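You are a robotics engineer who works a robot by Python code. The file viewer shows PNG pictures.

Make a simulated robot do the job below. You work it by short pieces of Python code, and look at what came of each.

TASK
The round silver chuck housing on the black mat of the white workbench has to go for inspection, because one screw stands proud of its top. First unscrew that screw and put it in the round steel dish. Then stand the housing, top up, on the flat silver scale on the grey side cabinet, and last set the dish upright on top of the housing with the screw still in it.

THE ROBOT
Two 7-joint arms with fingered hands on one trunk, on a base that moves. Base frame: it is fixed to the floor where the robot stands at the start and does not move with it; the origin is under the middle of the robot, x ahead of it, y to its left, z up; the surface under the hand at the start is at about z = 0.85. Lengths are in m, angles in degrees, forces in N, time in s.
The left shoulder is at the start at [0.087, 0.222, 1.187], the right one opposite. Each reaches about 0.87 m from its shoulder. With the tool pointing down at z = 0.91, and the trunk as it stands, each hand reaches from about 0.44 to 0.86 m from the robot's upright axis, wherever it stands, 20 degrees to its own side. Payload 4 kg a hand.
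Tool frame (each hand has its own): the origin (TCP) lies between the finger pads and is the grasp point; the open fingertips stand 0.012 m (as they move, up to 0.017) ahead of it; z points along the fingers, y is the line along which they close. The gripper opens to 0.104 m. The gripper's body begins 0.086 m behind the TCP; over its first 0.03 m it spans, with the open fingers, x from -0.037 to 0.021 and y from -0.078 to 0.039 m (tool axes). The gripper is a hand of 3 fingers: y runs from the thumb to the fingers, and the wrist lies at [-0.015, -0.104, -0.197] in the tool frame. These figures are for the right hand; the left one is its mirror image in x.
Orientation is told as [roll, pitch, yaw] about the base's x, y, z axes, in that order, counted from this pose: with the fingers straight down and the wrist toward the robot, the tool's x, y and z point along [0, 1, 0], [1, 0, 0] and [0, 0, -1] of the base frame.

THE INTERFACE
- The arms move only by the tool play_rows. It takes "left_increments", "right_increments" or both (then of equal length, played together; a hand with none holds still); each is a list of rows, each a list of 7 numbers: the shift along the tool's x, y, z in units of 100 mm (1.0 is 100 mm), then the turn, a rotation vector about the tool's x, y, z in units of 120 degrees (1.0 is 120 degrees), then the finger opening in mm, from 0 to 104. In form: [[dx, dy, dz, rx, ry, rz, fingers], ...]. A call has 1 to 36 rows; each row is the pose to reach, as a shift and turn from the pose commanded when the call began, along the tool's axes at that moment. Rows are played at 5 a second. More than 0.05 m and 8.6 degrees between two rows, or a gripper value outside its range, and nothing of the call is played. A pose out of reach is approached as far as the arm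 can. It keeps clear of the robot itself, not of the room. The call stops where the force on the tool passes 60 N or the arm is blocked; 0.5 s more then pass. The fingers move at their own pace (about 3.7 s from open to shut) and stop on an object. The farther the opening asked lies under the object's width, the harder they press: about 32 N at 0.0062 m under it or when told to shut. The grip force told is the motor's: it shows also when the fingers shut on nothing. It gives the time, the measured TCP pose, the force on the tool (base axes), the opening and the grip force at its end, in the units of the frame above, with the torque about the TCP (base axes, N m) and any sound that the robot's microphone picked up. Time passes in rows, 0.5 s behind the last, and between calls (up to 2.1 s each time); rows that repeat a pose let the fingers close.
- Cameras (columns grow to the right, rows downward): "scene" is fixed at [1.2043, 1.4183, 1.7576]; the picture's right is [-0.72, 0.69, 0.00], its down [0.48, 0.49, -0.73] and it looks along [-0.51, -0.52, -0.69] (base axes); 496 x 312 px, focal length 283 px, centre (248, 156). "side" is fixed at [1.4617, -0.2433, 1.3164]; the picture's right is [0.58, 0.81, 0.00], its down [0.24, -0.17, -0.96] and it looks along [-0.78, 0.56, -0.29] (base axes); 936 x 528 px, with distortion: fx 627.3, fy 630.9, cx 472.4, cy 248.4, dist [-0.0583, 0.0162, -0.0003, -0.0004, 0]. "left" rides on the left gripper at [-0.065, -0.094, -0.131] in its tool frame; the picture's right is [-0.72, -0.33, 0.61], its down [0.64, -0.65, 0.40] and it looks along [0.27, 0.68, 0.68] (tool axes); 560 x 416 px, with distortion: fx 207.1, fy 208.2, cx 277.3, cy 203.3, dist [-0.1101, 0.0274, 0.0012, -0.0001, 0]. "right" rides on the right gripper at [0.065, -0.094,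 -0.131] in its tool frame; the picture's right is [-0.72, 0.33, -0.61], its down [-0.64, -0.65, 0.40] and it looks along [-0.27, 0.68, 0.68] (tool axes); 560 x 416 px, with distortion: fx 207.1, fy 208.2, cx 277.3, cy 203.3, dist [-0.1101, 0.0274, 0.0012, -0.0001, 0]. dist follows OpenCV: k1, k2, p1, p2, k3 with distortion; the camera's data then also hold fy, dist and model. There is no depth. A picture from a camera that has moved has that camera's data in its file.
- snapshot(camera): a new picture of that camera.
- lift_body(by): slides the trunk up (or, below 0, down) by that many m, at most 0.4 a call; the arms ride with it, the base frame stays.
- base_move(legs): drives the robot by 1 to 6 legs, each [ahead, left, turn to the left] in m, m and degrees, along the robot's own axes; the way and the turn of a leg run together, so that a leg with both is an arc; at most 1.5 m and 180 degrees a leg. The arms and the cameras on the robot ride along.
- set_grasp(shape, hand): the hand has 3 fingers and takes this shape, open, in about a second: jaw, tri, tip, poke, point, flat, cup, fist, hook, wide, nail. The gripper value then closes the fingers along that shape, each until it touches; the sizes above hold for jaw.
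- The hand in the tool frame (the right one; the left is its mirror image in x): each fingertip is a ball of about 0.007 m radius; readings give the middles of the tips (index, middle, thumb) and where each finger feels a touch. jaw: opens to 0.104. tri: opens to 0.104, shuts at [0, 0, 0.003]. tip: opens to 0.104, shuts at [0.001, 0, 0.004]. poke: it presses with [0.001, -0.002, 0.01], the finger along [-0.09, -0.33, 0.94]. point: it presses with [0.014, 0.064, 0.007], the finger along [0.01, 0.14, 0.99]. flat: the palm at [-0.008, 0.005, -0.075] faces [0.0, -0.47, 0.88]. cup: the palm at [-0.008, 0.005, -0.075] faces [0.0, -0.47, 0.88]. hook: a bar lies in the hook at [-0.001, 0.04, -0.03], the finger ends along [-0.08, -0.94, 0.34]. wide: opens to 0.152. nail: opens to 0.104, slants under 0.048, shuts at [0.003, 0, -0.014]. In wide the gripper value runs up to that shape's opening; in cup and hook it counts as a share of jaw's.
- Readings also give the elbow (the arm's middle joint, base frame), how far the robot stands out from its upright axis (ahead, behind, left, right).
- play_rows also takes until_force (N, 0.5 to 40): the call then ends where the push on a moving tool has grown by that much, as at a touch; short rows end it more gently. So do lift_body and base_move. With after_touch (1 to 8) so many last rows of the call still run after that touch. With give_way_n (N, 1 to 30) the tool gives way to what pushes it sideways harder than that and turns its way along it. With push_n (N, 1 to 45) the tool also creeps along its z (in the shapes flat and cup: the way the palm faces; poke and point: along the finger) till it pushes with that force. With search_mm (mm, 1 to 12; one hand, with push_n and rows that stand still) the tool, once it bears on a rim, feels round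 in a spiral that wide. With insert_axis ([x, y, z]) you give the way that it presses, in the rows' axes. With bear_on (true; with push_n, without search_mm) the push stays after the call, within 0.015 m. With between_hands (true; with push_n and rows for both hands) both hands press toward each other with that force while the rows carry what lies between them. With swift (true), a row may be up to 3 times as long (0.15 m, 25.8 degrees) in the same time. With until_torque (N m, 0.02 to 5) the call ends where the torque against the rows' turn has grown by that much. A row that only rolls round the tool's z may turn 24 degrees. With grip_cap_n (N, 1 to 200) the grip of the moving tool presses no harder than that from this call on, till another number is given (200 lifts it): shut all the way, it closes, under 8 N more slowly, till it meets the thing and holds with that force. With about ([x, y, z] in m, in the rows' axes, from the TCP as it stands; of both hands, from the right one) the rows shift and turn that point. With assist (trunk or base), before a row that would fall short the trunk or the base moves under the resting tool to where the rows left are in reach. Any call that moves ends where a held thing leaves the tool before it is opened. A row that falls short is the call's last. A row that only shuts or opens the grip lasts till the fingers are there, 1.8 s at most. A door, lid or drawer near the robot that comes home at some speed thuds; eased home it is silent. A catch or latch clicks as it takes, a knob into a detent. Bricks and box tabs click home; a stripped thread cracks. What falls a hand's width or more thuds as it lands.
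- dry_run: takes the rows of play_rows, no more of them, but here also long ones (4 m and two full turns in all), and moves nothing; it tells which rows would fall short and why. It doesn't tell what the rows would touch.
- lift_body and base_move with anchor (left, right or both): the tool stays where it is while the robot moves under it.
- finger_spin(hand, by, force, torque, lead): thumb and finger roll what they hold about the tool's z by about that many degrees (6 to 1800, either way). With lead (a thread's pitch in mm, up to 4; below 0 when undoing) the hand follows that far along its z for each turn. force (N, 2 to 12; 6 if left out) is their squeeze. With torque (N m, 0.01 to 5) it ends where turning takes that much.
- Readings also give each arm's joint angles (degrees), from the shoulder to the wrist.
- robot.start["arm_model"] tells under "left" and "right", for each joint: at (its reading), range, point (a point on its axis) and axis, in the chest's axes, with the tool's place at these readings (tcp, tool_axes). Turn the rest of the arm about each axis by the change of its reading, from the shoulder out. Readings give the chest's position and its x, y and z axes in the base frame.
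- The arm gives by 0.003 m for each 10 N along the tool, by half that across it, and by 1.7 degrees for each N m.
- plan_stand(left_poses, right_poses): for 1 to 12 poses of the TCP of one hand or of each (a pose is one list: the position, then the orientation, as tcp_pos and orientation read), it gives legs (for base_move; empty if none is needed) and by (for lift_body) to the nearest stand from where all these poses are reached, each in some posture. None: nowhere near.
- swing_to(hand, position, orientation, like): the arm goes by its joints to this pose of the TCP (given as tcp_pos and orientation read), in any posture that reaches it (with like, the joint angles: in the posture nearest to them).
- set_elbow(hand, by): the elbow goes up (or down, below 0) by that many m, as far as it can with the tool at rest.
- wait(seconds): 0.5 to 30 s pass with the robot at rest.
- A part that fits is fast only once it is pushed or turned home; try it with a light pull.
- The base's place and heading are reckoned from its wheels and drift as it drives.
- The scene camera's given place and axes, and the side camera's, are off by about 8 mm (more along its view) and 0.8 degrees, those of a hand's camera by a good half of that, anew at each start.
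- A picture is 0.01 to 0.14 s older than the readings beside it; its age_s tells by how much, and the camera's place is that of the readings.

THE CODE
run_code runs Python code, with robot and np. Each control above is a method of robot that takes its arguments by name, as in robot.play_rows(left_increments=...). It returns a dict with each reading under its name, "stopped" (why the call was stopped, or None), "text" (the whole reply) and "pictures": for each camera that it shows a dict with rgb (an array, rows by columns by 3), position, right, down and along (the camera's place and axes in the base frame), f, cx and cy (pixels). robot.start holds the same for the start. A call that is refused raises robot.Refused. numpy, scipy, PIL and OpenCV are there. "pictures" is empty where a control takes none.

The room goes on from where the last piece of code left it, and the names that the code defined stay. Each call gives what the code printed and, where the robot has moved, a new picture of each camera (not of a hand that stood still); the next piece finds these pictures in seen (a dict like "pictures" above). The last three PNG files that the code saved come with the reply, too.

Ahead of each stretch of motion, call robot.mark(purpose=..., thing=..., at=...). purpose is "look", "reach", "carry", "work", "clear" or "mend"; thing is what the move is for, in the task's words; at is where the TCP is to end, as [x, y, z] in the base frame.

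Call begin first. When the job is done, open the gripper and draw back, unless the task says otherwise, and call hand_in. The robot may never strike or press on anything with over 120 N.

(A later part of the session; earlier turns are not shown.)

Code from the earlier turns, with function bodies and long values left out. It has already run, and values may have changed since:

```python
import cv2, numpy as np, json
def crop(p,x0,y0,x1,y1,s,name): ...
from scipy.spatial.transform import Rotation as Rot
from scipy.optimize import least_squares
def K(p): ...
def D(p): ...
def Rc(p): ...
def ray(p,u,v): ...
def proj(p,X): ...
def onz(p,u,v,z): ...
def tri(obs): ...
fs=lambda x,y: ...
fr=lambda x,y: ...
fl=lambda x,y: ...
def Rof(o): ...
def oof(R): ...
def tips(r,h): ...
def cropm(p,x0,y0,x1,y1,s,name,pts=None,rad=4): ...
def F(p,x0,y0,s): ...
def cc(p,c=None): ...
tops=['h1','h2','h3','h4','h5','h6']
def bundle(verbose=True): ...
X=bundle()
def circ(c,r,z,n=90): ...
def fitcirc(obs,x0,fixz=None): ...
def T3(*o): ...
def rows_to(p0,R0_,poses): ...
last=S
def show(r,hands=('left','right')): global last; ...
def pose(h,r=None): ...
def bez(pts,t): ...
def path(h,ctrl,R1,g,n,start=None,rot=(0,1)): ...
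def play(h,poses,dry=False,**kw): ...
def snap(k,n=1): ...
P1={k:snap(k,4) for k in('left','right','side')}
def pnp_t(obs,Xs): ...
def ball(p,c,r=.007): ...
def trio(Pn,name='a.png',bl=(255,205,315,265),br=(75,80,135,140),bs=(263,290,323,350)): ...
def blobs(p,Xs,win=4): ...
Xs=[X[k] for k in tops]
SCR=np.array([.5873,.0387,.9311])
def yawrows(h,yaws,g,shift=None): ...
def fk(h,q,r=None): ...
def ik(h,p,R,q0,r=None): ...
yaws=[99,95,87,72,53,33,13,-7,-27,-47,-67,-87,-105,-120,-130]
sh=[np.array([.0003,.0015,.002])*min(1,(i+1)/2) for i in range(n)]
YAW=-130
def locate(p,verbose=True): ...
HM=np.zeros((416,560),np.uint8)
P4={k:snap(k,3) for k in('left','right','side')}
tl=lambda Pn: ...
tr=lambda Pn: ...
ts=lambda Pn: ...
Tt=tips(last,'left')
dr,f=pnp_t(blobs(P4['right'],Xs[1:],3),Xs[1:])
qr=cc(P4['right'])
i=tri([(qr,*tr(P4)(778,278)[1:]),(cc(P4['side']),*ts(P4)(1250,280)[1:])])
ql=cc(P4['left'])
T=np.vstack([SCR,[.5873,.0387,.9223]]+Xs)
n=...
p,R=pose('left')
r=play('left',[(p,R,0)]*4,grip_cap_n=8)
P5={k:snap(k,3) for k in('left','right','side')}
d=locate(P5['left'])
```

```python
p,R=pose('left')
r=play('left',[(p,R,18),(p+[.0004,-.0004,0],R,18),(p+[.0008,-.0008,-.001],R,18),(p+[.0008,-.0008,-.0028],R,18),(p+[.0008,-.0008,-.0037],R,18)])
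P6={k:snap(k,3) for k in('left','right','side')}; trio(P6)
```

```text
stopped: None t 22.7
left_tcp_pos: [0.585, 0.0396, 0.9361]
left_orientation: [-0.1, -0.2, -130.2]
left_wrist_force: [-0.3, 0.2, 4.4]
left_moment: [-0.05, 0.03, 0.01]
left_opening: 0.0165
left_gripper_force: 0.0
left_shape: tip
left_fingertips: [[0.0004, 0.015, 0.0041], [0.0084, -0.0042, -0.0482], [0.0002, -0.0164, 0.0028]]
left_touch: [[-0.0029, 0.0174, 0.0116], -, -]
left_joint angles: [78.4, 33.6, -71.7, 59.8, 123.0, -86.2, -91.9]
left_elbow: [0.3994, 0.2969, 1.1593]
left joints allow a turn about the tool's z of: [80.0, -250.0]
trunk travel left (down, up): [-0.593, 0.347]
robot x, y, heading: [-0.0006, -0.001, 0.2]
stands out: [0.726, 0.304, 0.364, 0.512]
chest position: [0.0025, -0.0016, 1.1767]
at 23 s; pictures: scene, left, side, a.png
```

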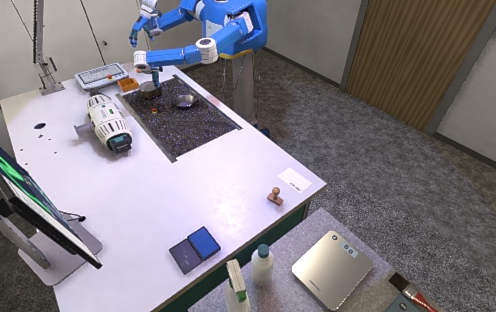

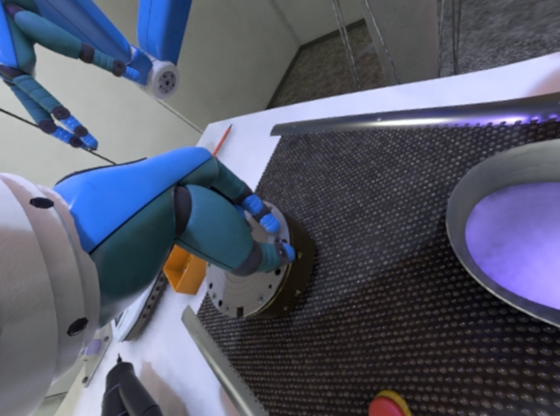

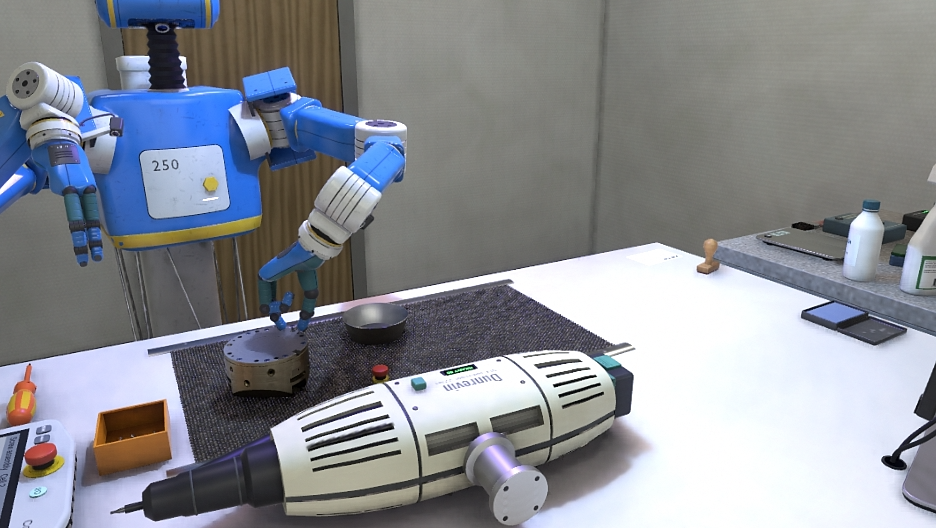

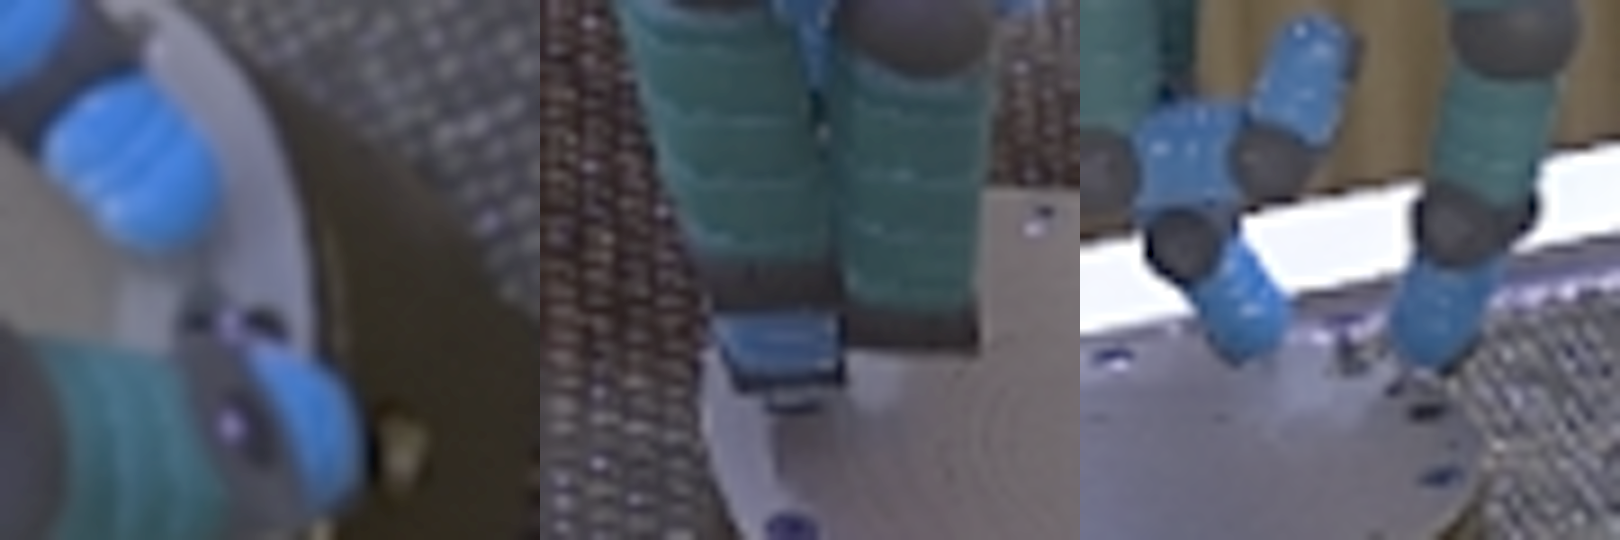

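```python
robot.mark(purpose='work',thing='screw',at=[.586,.0415,.936])
p,R=pose('left')
r=play('left',[(p,R,0)]*3,grip_cap_n=8)
P7={k:snap(k,3) for k in('left','right','side')}; trio(P7)
```

```text
stopped: None t 24.2
left_tcp_pos: [0.5838, 0.041, 0.9344]
left_orientation: [-0.2, -0.1, -130.1]
left_wrist_force: [-2.0, 1.3, 3.2]
left_mean force: [-1.03, 0.31, 4.01]
left_moment: [-0.02, 0.02, 0.0]
left_opening: 0.0052
left_gripper_force: 7.8
left_shape: tip
left_fingertips: [[-0.0009, 0.0058, 0.0023], [0.0084, -0.0033, -0.0538], [-0.0002, -0.0096, 0.002]]
left_touch: [[-0.0006, 0.0042, 0.0058], -, [0.0011, -0.0028, 0.003]]
left_joint angles: [78.4, 33.7, -71.7, 59.9, 122.9, -86.2, -91.9]
left_elbow: [0.4005, 0.297, 1.1636]
left joints allow a turn about the tool's z of: [80.0, -250.0]
trunk travel left (down, up): [-0.593, 0.347]
robot x, y, heading: [-0.0006, -0.001, 0.2]
stands out: [0.725, 0.304, 0.365, 0.511]
chest position: [0.0017, -0.0007, 1.1772]
at 24 s; pictures: scene, left, side, a.png
```

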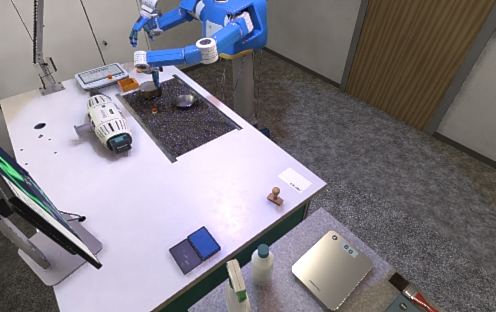

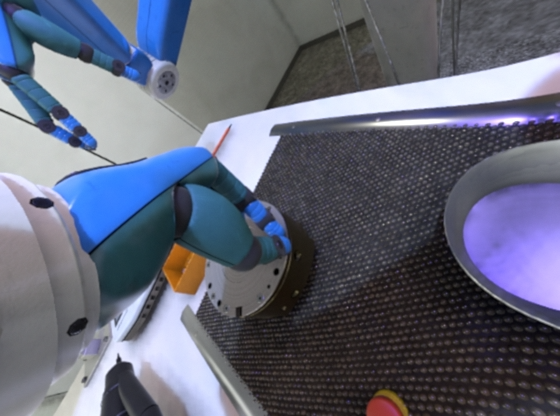

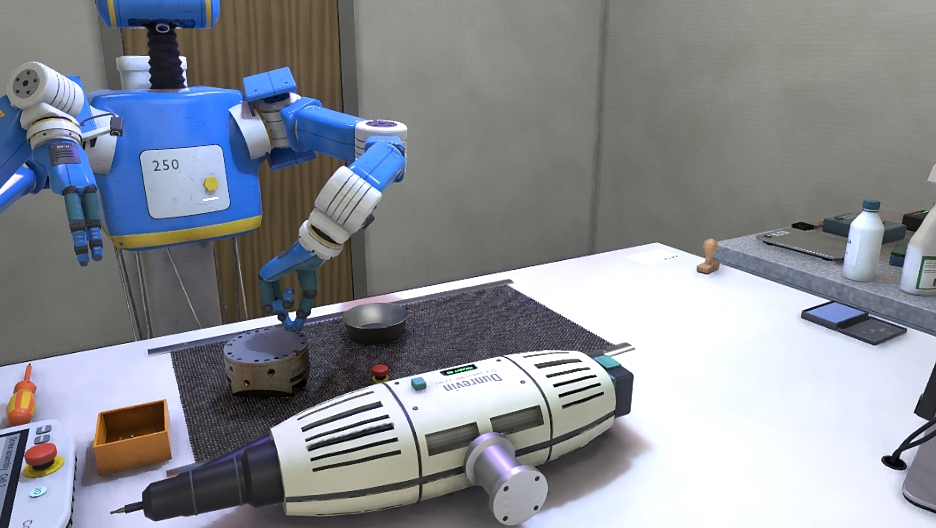

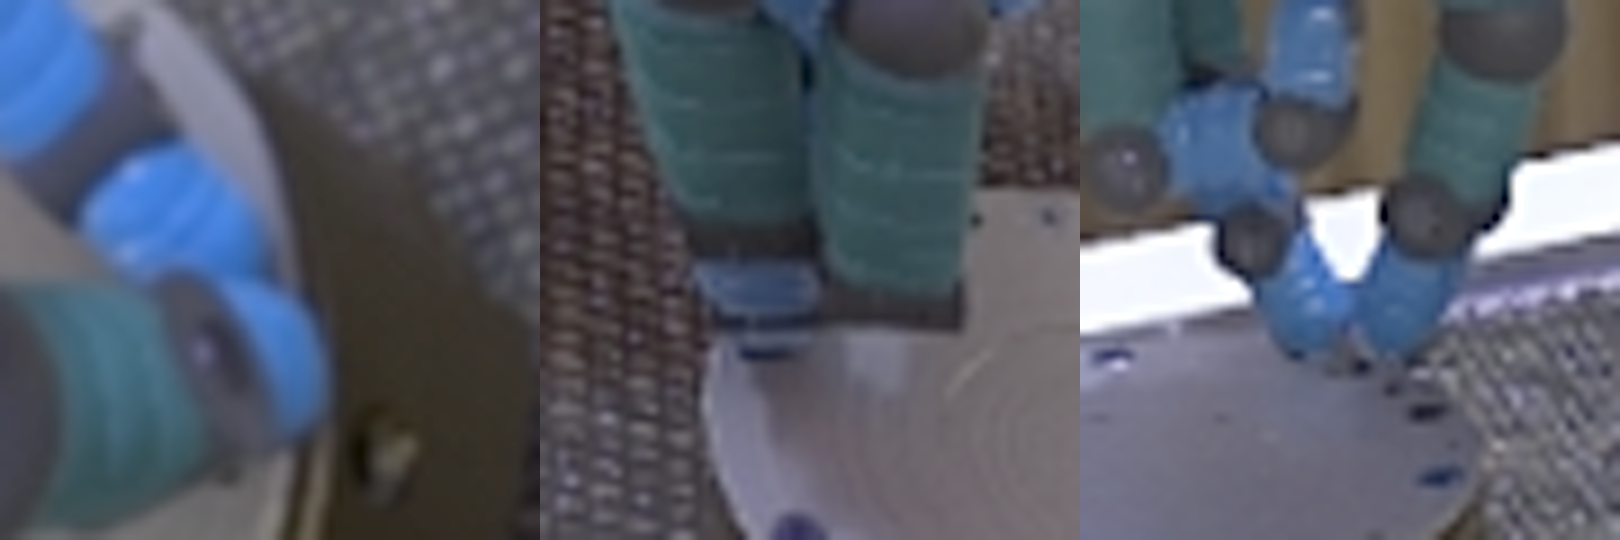

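```python
def stroke(y1,drift=(0,0,0),c=(-.0005,-.0012,0),g=0,hold=2,lift0=0,**kw):
    global YAW
    n=int(np.ceil(abs(y1-YAW)/8.4)); yaws=list(np.linspace(YAW,y1,n+1)[1:]); c=np.array(c)
    sh=[Rof([0,0,YAW])@c-Rof([0,0,y])@c+np.array(drift)*(i+1)/n+[0,0,lift0] for i,y in enumerate(yaws)]
    r=robot.play_rows(left_increments=yawrows('left',yaws+[y1]*hold,g,sh+[sh[-1]]*hold),**kw); YAW=y1; brief(r); return r
def brief(r,h='left'):
    global last; last=r
    for k,v in r['pictures'].items(): v['name']=k
    print('t',r['time_s'],'stopped',r['stopped'],*[f"\n  {k}: {r.get(h+'_'+k)}" for k in('tcp_pos','orientation','wrist_force','mean force','moment','opening','gripper_force','fingertips','touch')])
    for l in r['text'].split('\n'):
        if 'sound' in l or 'hear' in l: print(l)
r=stroke(-70,drift=(0,.0003,.0003),lift0=.0005)
P8={k:snap(k,3) for k in('left','right','side')}; trio(P8)
```

```text
t 26.8 stopped None 
  tcp_pos: [0.5831, 0.0388, 0.9348] 
  orientation: [-0.3, -0.5, -70.2] 
  wrist_force: [-4.0, -2.3, 0.6] 
  mean force: [-4.36, -1.97, 0.27] 
  moment: [0.01, 0.04, -0.01] 
  opening: 0.0005 
  gripper_force: 8.0 
  fingertips: [[-0.0013, 0.0042, 0.0033], [0.0089, -0.0014, -0.058], [-0.0018, -0.007, 0.0017]] 
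  touch: None
at 27 s; pictures: scene, left, side, a.png
```

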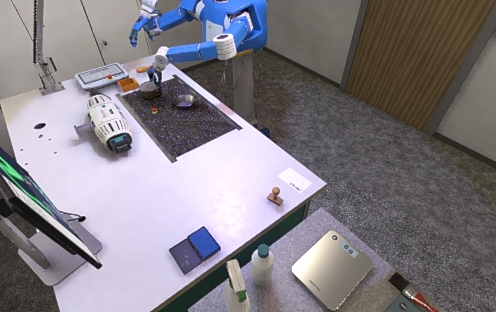

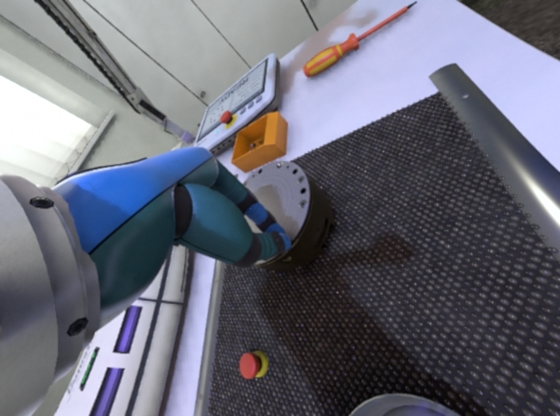

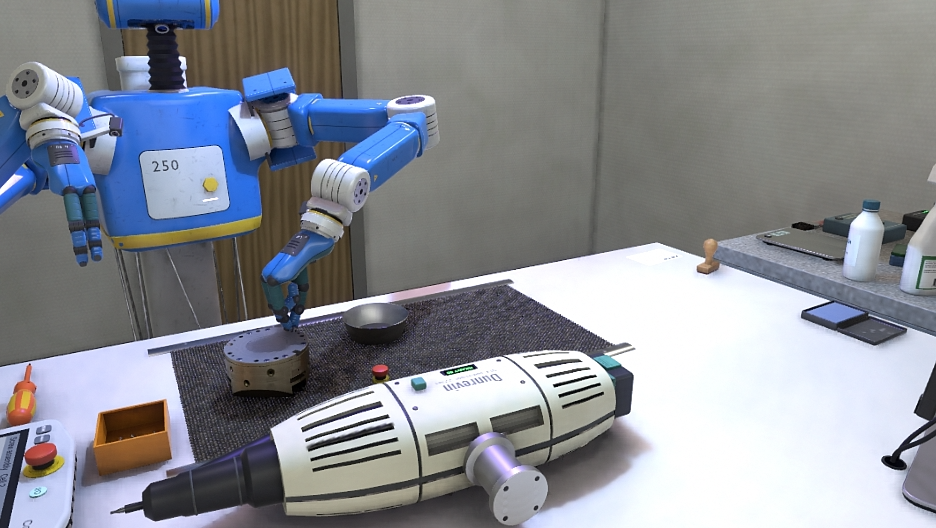

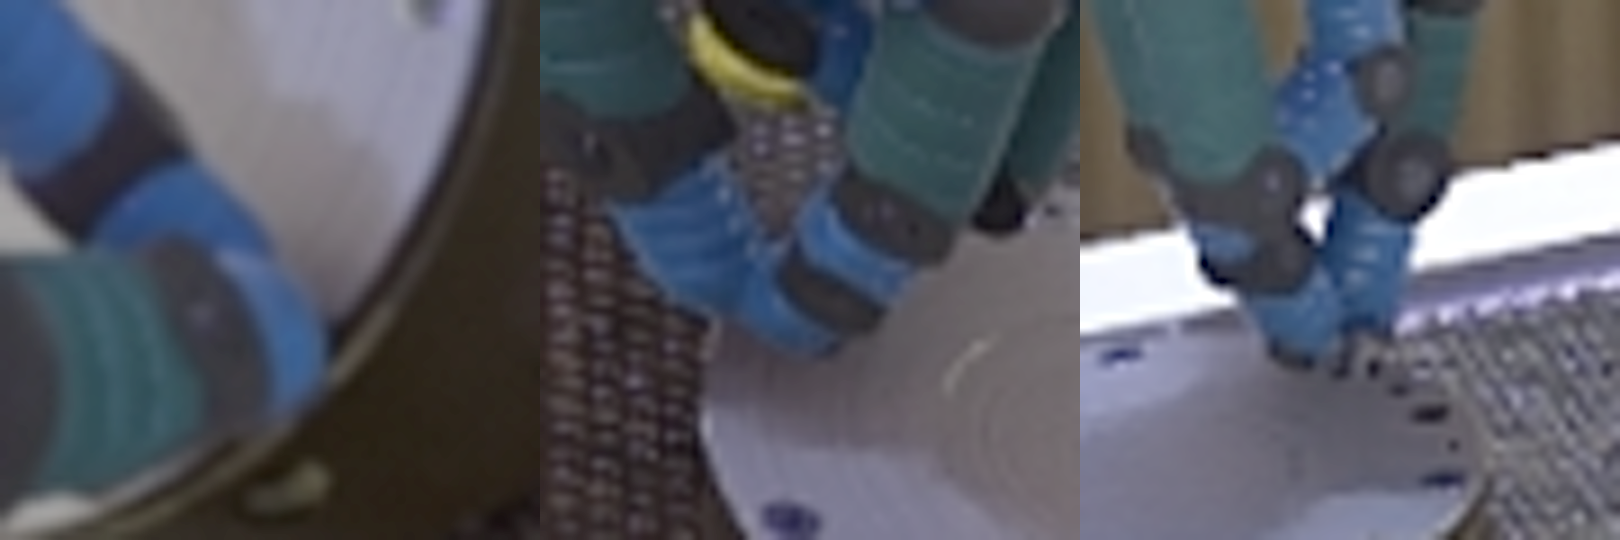

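```python
robot.mark(purpose='mend',thing='screw',at=[.586,.040,.936])
r=robot.play_rows(left_increments=yawrows('left',[-70]*4,18,[[0,0,0],[0,0,.001],[0,0,.008],[0,0,.016]])); brief(r)
r=robot.set_grasp(shape='tri',hand='left'); brief(r)
P9={k:snap(k,3) for k in('left','right','side')}; trio(P9)
print([np.round(np.array(a[1:])-b[1:],2).tolist() for a,b in zip(blobs(P9['side'],Xs,2),blobs(P1['side'],Xs,2))])
```

```text
t 29.7 stopped None 
  tcp_pos: [0.5851, 0.0408, 0.952] 
  orientation: [-0.2, 0.2, -70.2] 
  wrist_force: [0.1, 1.0, 0.6] 
  mean force: None 
  moment: [0.03, -0.01, -0.02] 
  opening: 0.0203 
  gripper_force: 0.2 
  fingertips: [[0.0004, 0.0178, 0.0038], [0.0087, -0.0037, -0.0464], [0.0004, -0.0172, 0.0027]] 
  touch: None
t 30.6 stopped None 
  tcp_pos: [0.5849, 0.0406, 0.9521] 
  orientation: [-0.2, 0.2, -70.2] 
  wrist_force: [0.5, 0.8, -0.7] 
  mean force: None 
  moment: [0.01, 0.0, 0.03] 
  opening: 0.0994 
  gripper_force: 0.1 
  fingertips: [[-0.0077, 0.0579, 0.0031], [0.0086, 0.0518, 0.0035], [-0.0001, -0.0593, 0.0015]] 
  touch: None
[[-4.58, 4.68], [-0.2, 0.18], [-0.1, -0.13], [-0.05, 0.0], [0.99, -0.35], [3.2, -7.71]]
at 31 s; pictures: scene, left, side, a.png
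```

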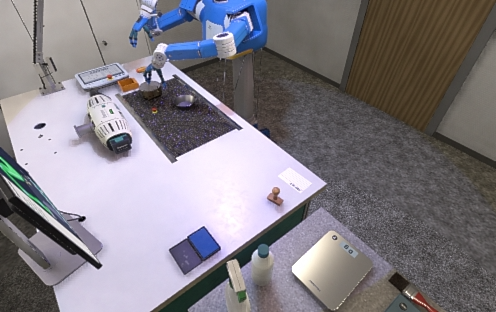

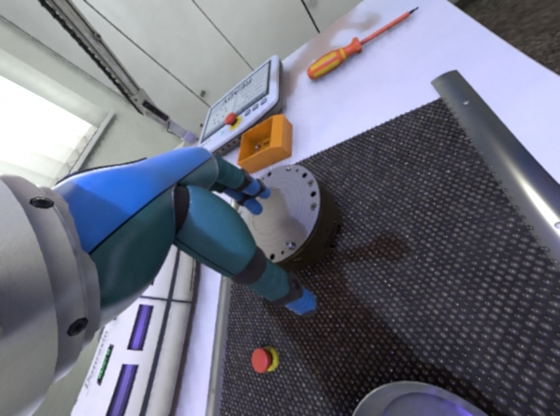

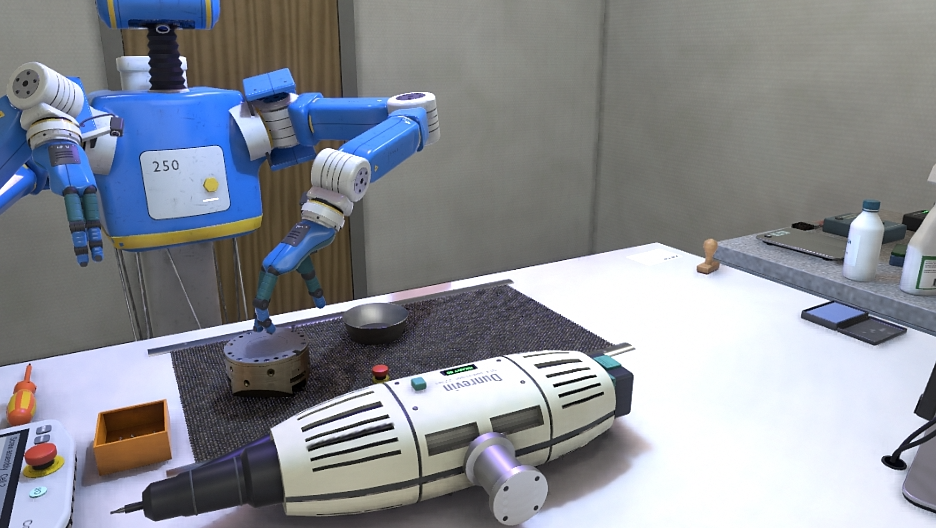

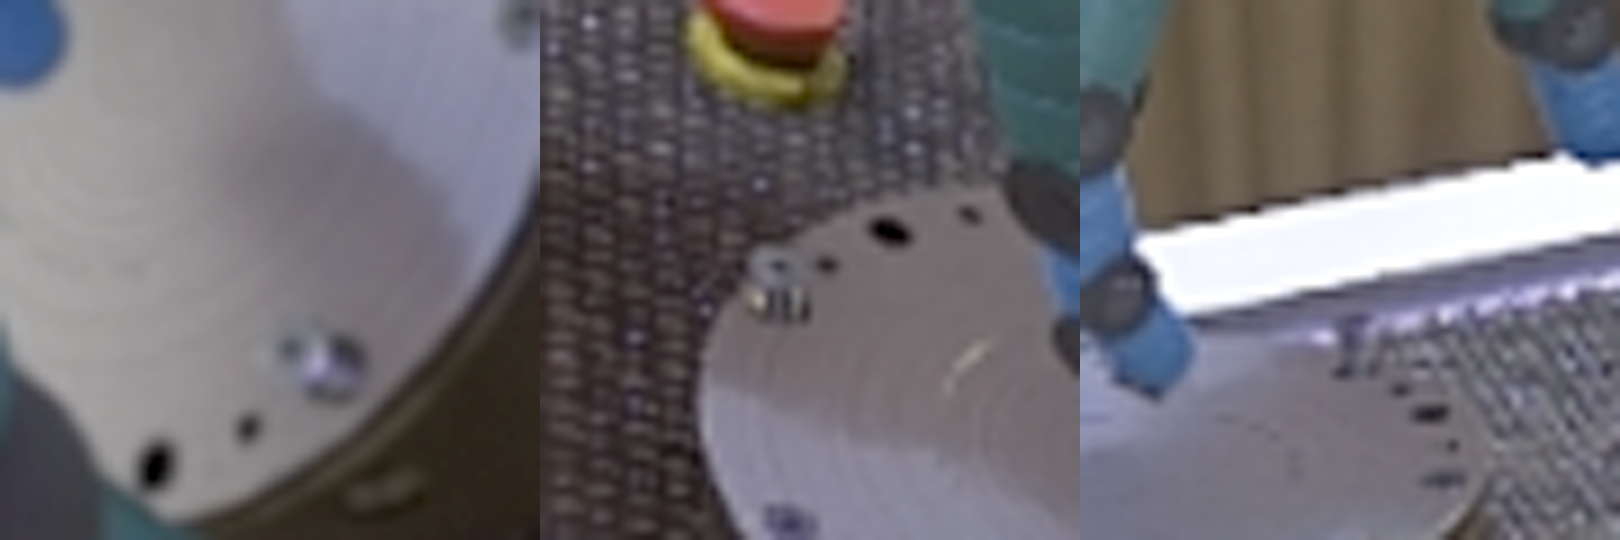

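```python
def gray(p): return cv2.cvtColor(p['rgb'],cv2.COLOR_RGB2GRAY).astype(np.float32)
def track(pa,pb,u,v,w=3,s=2,up=10):
    iu,iv=int(round(u)),int(round(v))
    f=lambda p,k:cv2.resize(np.log(gray(p)[iv-k:iv+k+1,iu-k:iu+k+1]+20),None,fx=up,fy=up,interpolation=cv2.INTER_CUBIC)
    A=f(pa,w+s)[s*up:-s*up,s*up:-s*up];B=f(pb,w+s)
    m=cv2.matchTemplate(B,A,cv2.TM_CCOEFF_NORMED); j,i=np.unravel_index(m.argmax(),m.shape)
    return np.array([i/up-s,j/up-s]),round(float(m.max()),2)
def hshift(Pn,verbose=False):
    ref=[track(P1['right'],Pn['right'],u,v,8) for u,v in((70,150),(80,190),(130,205),(190,185),(60,120))]
    ref=np.median([a for a,c in ref if c>.7],0); obs=[]
    for cam in('side','right'):
        for k in tops:
            u,v=proj(cc(P1[cam]),X[k])[0]; a,c=track(P1[cam],Pn[cam],u,v)
            if cam=='right': a=a-ref
            if verbose: print(cam,k,a,c)
            if c>.9: obs.append((cam,X[k],a))
    def mv(x,t): return HC+Rot.from_euler('z',t[2]).apply(x-HC)+[t[0],t[1],0]
    o=least_squares(lambda t:np.concatenate([proj(cc(P1[c]),mv(x,t))[0]-proj(cc(P1[c]),x)[0]-a for c,x,a in obs]),np.zeros(3),loss='soft_l1',f_scale=.2)
    print('housing shift',o.x[:2],np.degrees(o.x[2]).round(2),'screw shift',mv(SCR,o.x)-SCR,'n',len(obs),'ref',ref); return o.x
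HC=np.array([.6097,-.0095,.9223])
hshift(P9,True)
```

```text
side h1 [0.8 0.1] 0.84
side h2 [-0.2  0.1] 0.99
side h3 [-0.1  0. ] 0.99
side h4 [ 0.  -0.1] 0.97
side h5 [ 1.1 -0.3] 0.95
side h6 [-2.  -1.2] 0.48
right h1 [ 0.3 -0.4] 0.99
right h2 [0.2 0.2] 0.99
right h3 [0.  0.3] 0.99
right h4 [-0.7  0.1] 0.99
right h5 [-0.9 -0.4] 0.99
right h6 [-0.6 -0.7] 0.99
housing shift [0.0001 0.0005] -0.93 screw shift [0.0009 0.0008 0.    ] n 10 ref [-0.1  0.3]
at 31 s; pictures: none, as the robot has not moved
```

```python
n=13; e=np.array([3*u*u-2*u**3 for u in np.arange(1,n+1)/n])
r=robot.play_rows(left_increments=yawrows('left',list(-70-60*e),20,[np.array([.0018,.001,-.008])*k for k in e])); YAW=-130; brief(r)
P10={k:snap(k,3) for k in('left','right','side')}; trio(P10)
```

```text
t 33.8 stopped None 
  tcp_pos: [0.5885, 0.0407, 0.9417] 
  orientation: [-0.1, 0.0, -130.1] 
  wrist_force: [-0.5, 0.8, -0.1] 
  mean force: None 
  moment: [-0.02, -0.01, 0.0] 
  opening: 0.0212 
  gripper_force: 0.2 
  fingertips: [[-0.008, 0.017, 0.0041], [0.0089, 0.0175, 0.0036], [0.0001, -0.0186, 0.0029]] 
  touch: None
at 34 s; pictures: scene, left, side, a.png
```

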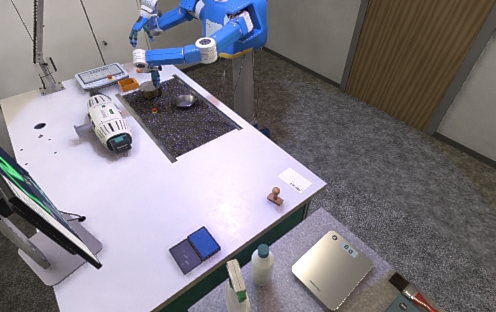

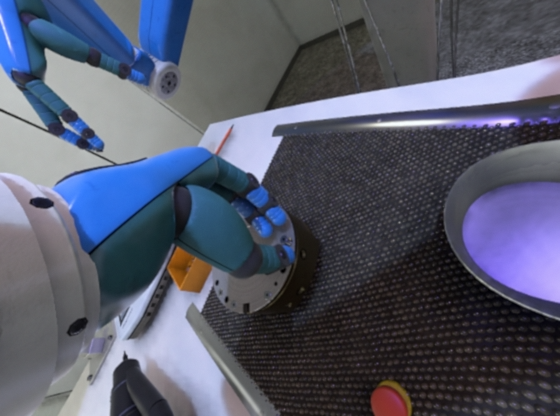

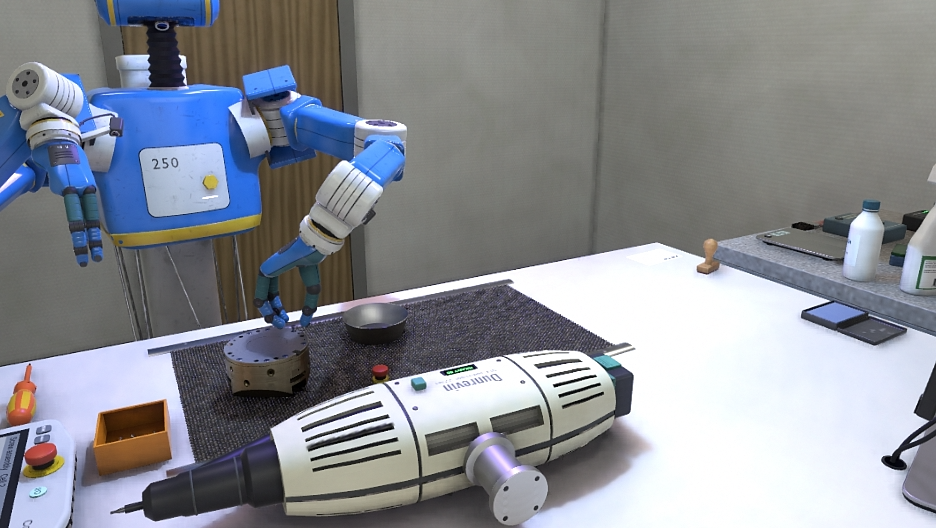

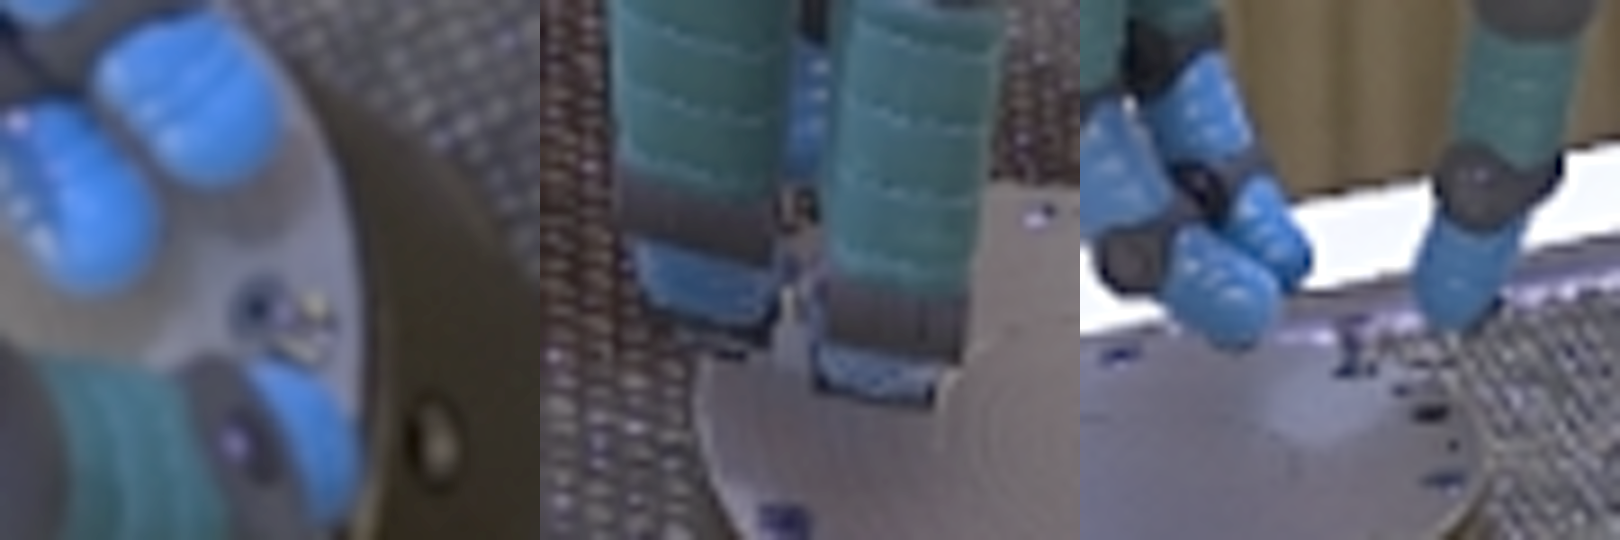

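```python
robot.mark(purpose='work',thing='screw',at=[.587,.0415,.936])
s=np.array([.0006,.0014,-.0068])
r=robot.play_rows(left_increments=yawrows('left',[-130]*8,[20,20,20,0,0,0,0,0],[s*[1,1,.5]]+[s]*7),grip_cap_n=6); brief(r)
P11={k:snap(k,3) for k in('left','right','side')}; trio(P11)
```

```text
t 36.1 stopped None 
  tcp_pos: [0.5886, 0.0428, 0.9359] 
  orientation: [-0.1, 0.0, -130.0] 
  wrist_force: [0.5, 0.2, 0.9] 
  mean force: [0.26, -0.05, 0.23] 
  moment: [0.02, 0.0, 0.03] 
  opening: 0.0001 
  gripper_force: 4.6 
  fingertips: [[-0.0088, 0.0067, 0.0041], [0.0088, 0.0026, 0.0032], [0.0004, -0.0073, 0.0036]] 
  touch: [[-0.0038, 0.0039, 0.0054], [0.0028, 0.0024, 0.0036], [-0.0003, -0.0011, 0.0039]]
at 36 s; pictures: scene, left, side, a.png
```

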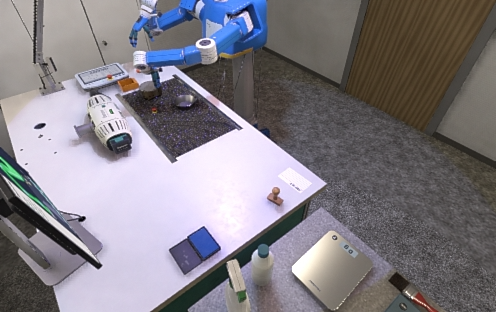

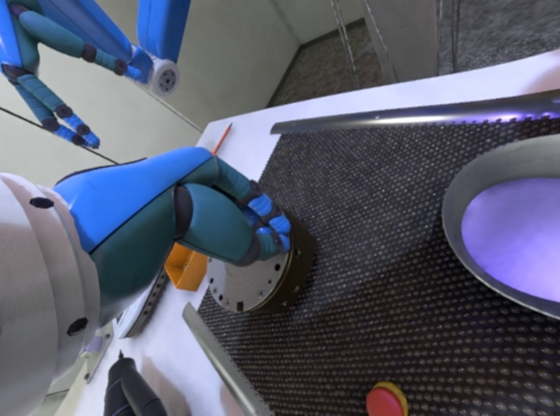

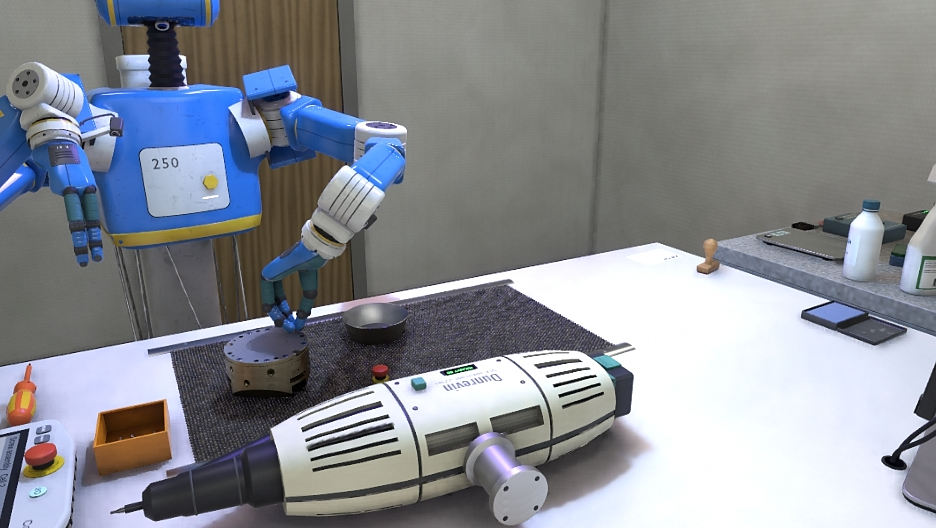

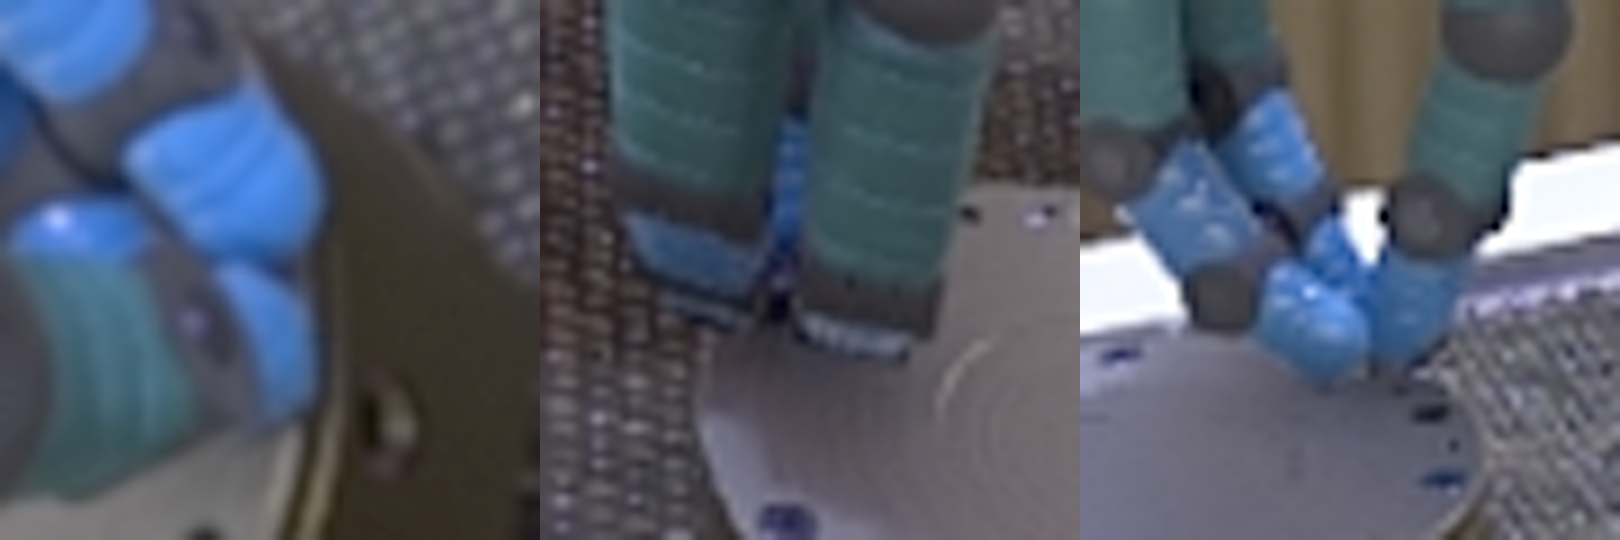

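```python
CT=(-.0003,.0018,0)
r=stroke(-63,drift=(0,.0003,.0001),c=CT)
P12={k:snap(k,3) for k in('left','right','side')}; trio(P12); hshift(P12)
```

```text
t 38.4 stopped None 
  tcp_pos: [0.5862, 0.0442, 0.9379] 
  orientation: [-0.3, 0.0, -63.2] 
  wrist_force: [-2.1, 0.9, 0.9] 
  mean force: [-1.38, 1.33, 1.03] 
  moment: [-0.01, 0.01, -0.02] 
  opening: 0.0001 
  gripper_force: 5.4 
  fingertips: [[-0.0095, 0.0054, 0.0026], [0.0088, 0.0013, 0.0021], [-0.0009, -0.0048, 0.0013]] 
  touch: [[-0.003, 0.0051, 0.0051], [0.0036, 0.0025, 0.0047], [0.0001, 0.0007, 0.0051]]
housing shift [0.0001 0.0004] -0.9 screw shift [0.0009 0.0007 0.    ] n 9 ref [0.15 0.3 ]
at 38 s; pictures: scene, left, side, a.png
```

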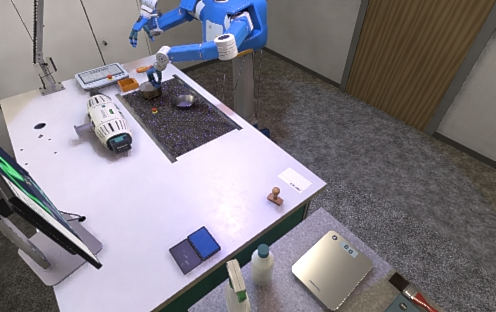

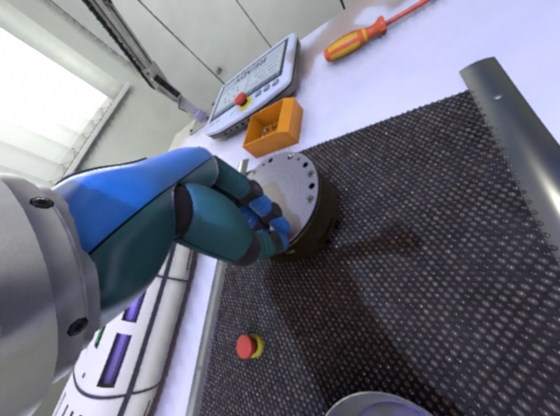

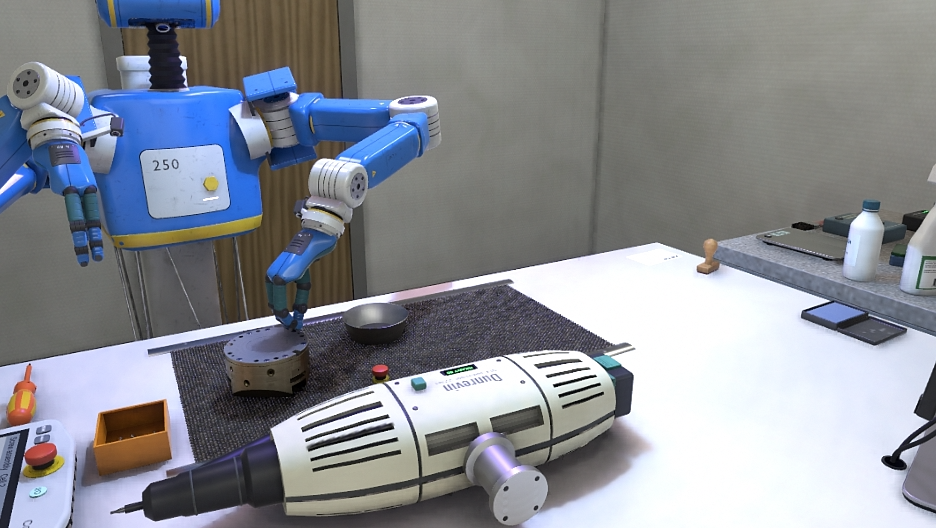

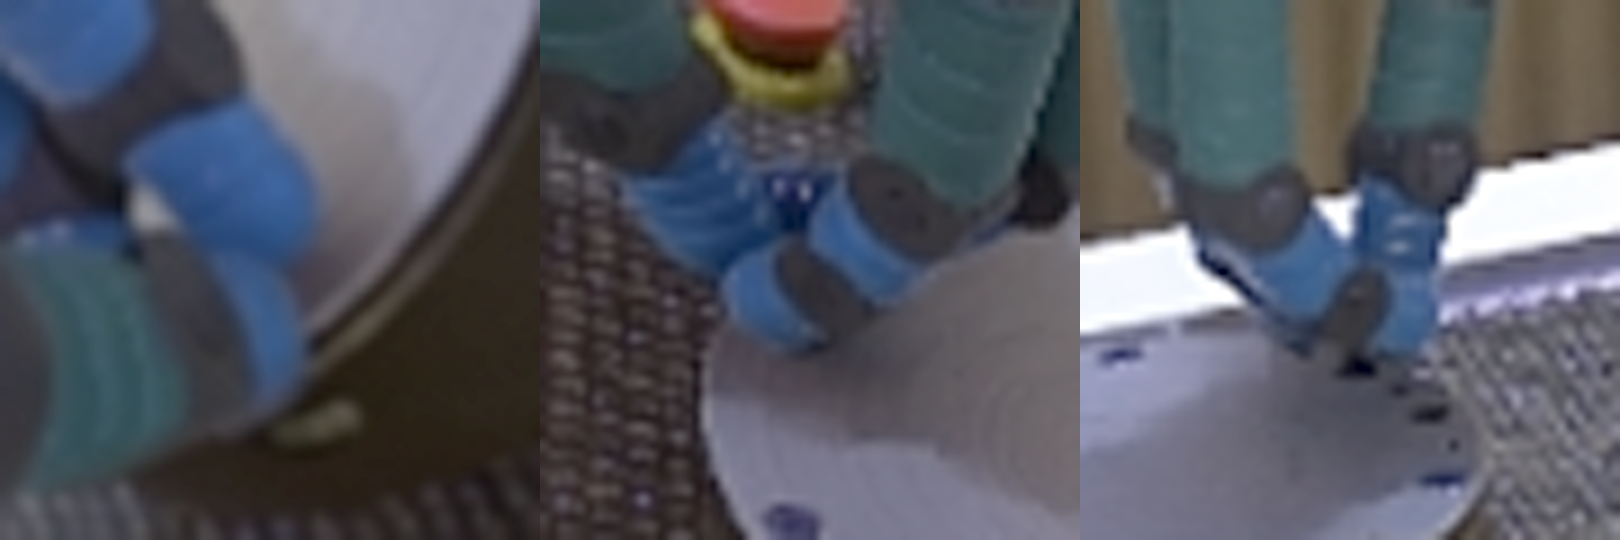

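```python
r=stroke(0,drift=(-.0005,.0005,0),c=(-.0003,.0022,0),lift0=-.0016)
P13={k:snap(k,3) for k in('left','right','side')}; trio(P13); hshift(P13)
```

```text
t 40.5 stopped None 
  tcp_pos: [0.5844, 0.0413, 0.9368] 
  orientation: [-0.4, -0.1, -0.3] 
  wrist_force: [-1.2, -1.5, 3.5] 
  mean force: [-2.26, -0.61, 3.12] 
  moment: [0.04, -0.02, -0.01] 
  opening: 0.0001 
  gripper_force: 5.2 
  fingertips: [[-0.0081, 0.0052, 0.0033], [0.0087, 0.0001, 0.0023], [-0.0001, -0.0052, 0.0023]] 
  touch: [[-0.0031, 0.0041, 0.0039], [0.0039, 0.0019, 0.0045], [-0.0002, 0.0002, 0.0043]]
housing shift [0.0001 0.0006] -0.97 screw shift [0.0009 0.0009 0.    ] n 10 ref [0. 0.]
at 41 s; pictures: scene, left, side, a.png
```

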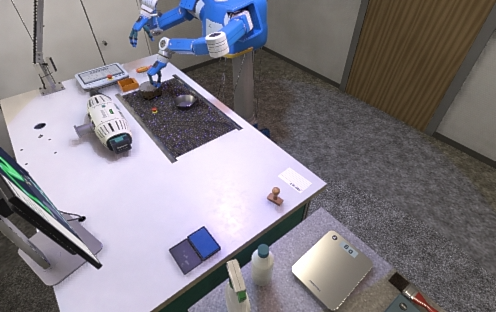

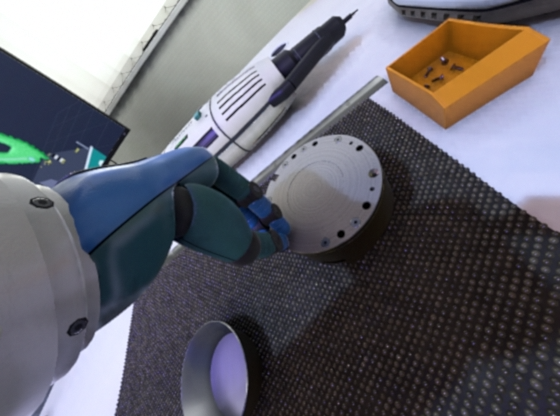

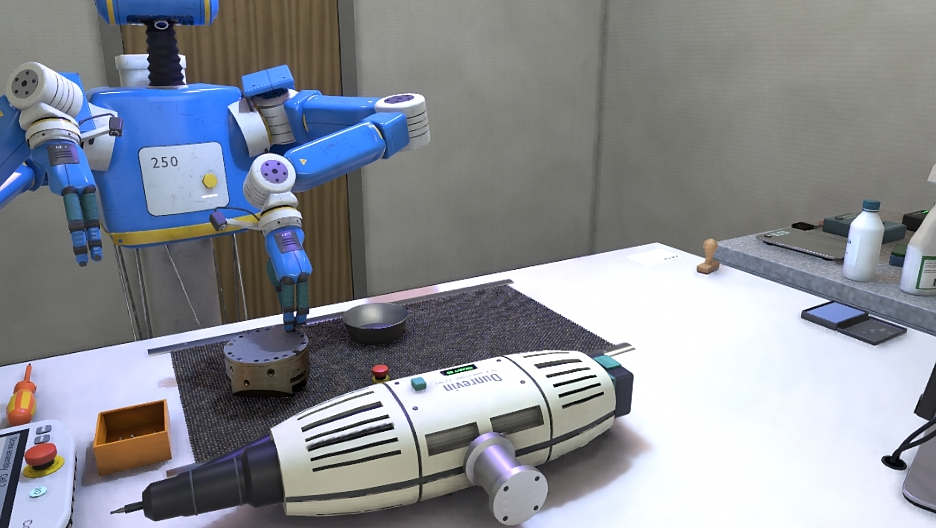

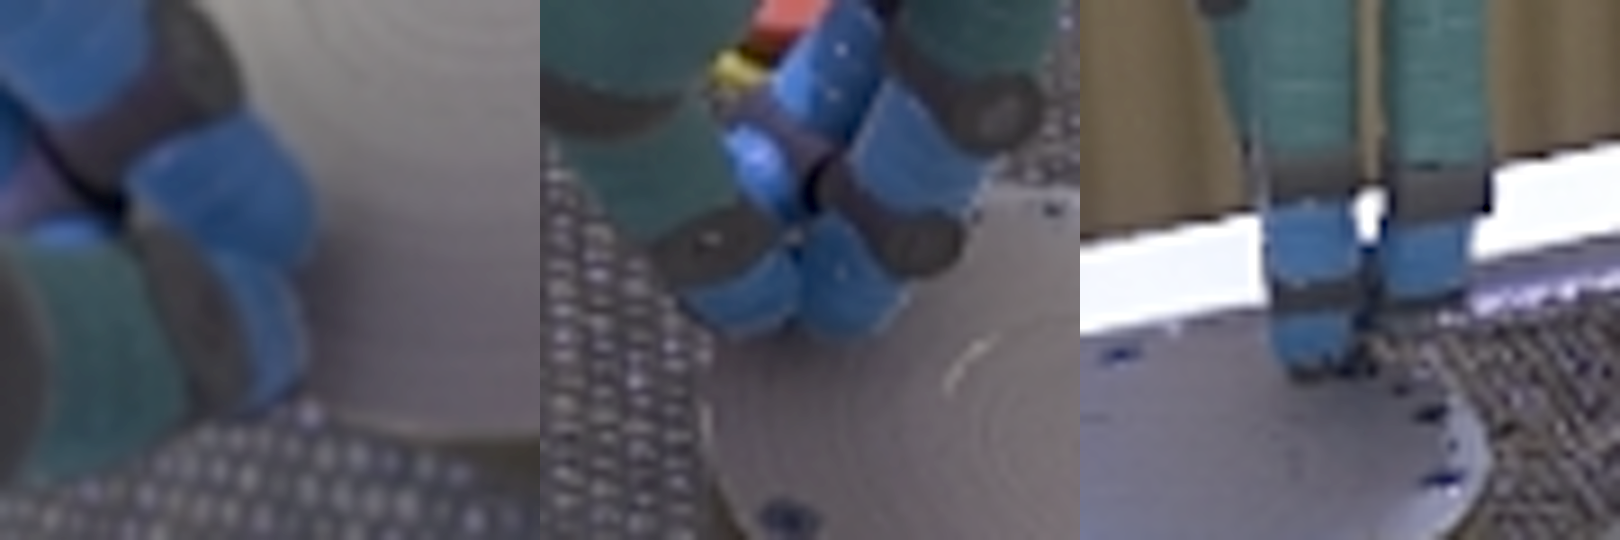

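```python
r=stroke(65,drift=(0,.0008,.0003),c=(-.0003,.0025,0))
P14={k:snap(k,3) for k in('left','right','side')}; trio(P14); hshift(P14)
```

```text
t 42.7 stopped None 
  tcp_pos: [0.5861, 0.0393, 0.9354] 
  orientation: [0.0, 0.2, 65.1] 
  wrist_force: [-0.2, -3.0, 1.8] 
  mean force: [-0.45, -3.77, 2.22] 
  moment: [0.03, 0.01, -0.01] 
  opening: 0.0001 
  gripper_force: 5.1 
  fingertips: [[-0.0095, 0.0041, 0.0033], [0.0086, -0.0008, 0.0013], [-0.0016, -0.005, 0.0023]] 
  touch: [[-0.0038, 0.0038, 0.0038], None, None]
housing shift [0.0004 0.0006] -1.03 screw shift [0.0012 0.001  0.    ] n 10 ref [-0.9 -0.1]
at 43 s; pictures: scene, left, side, a.png
```

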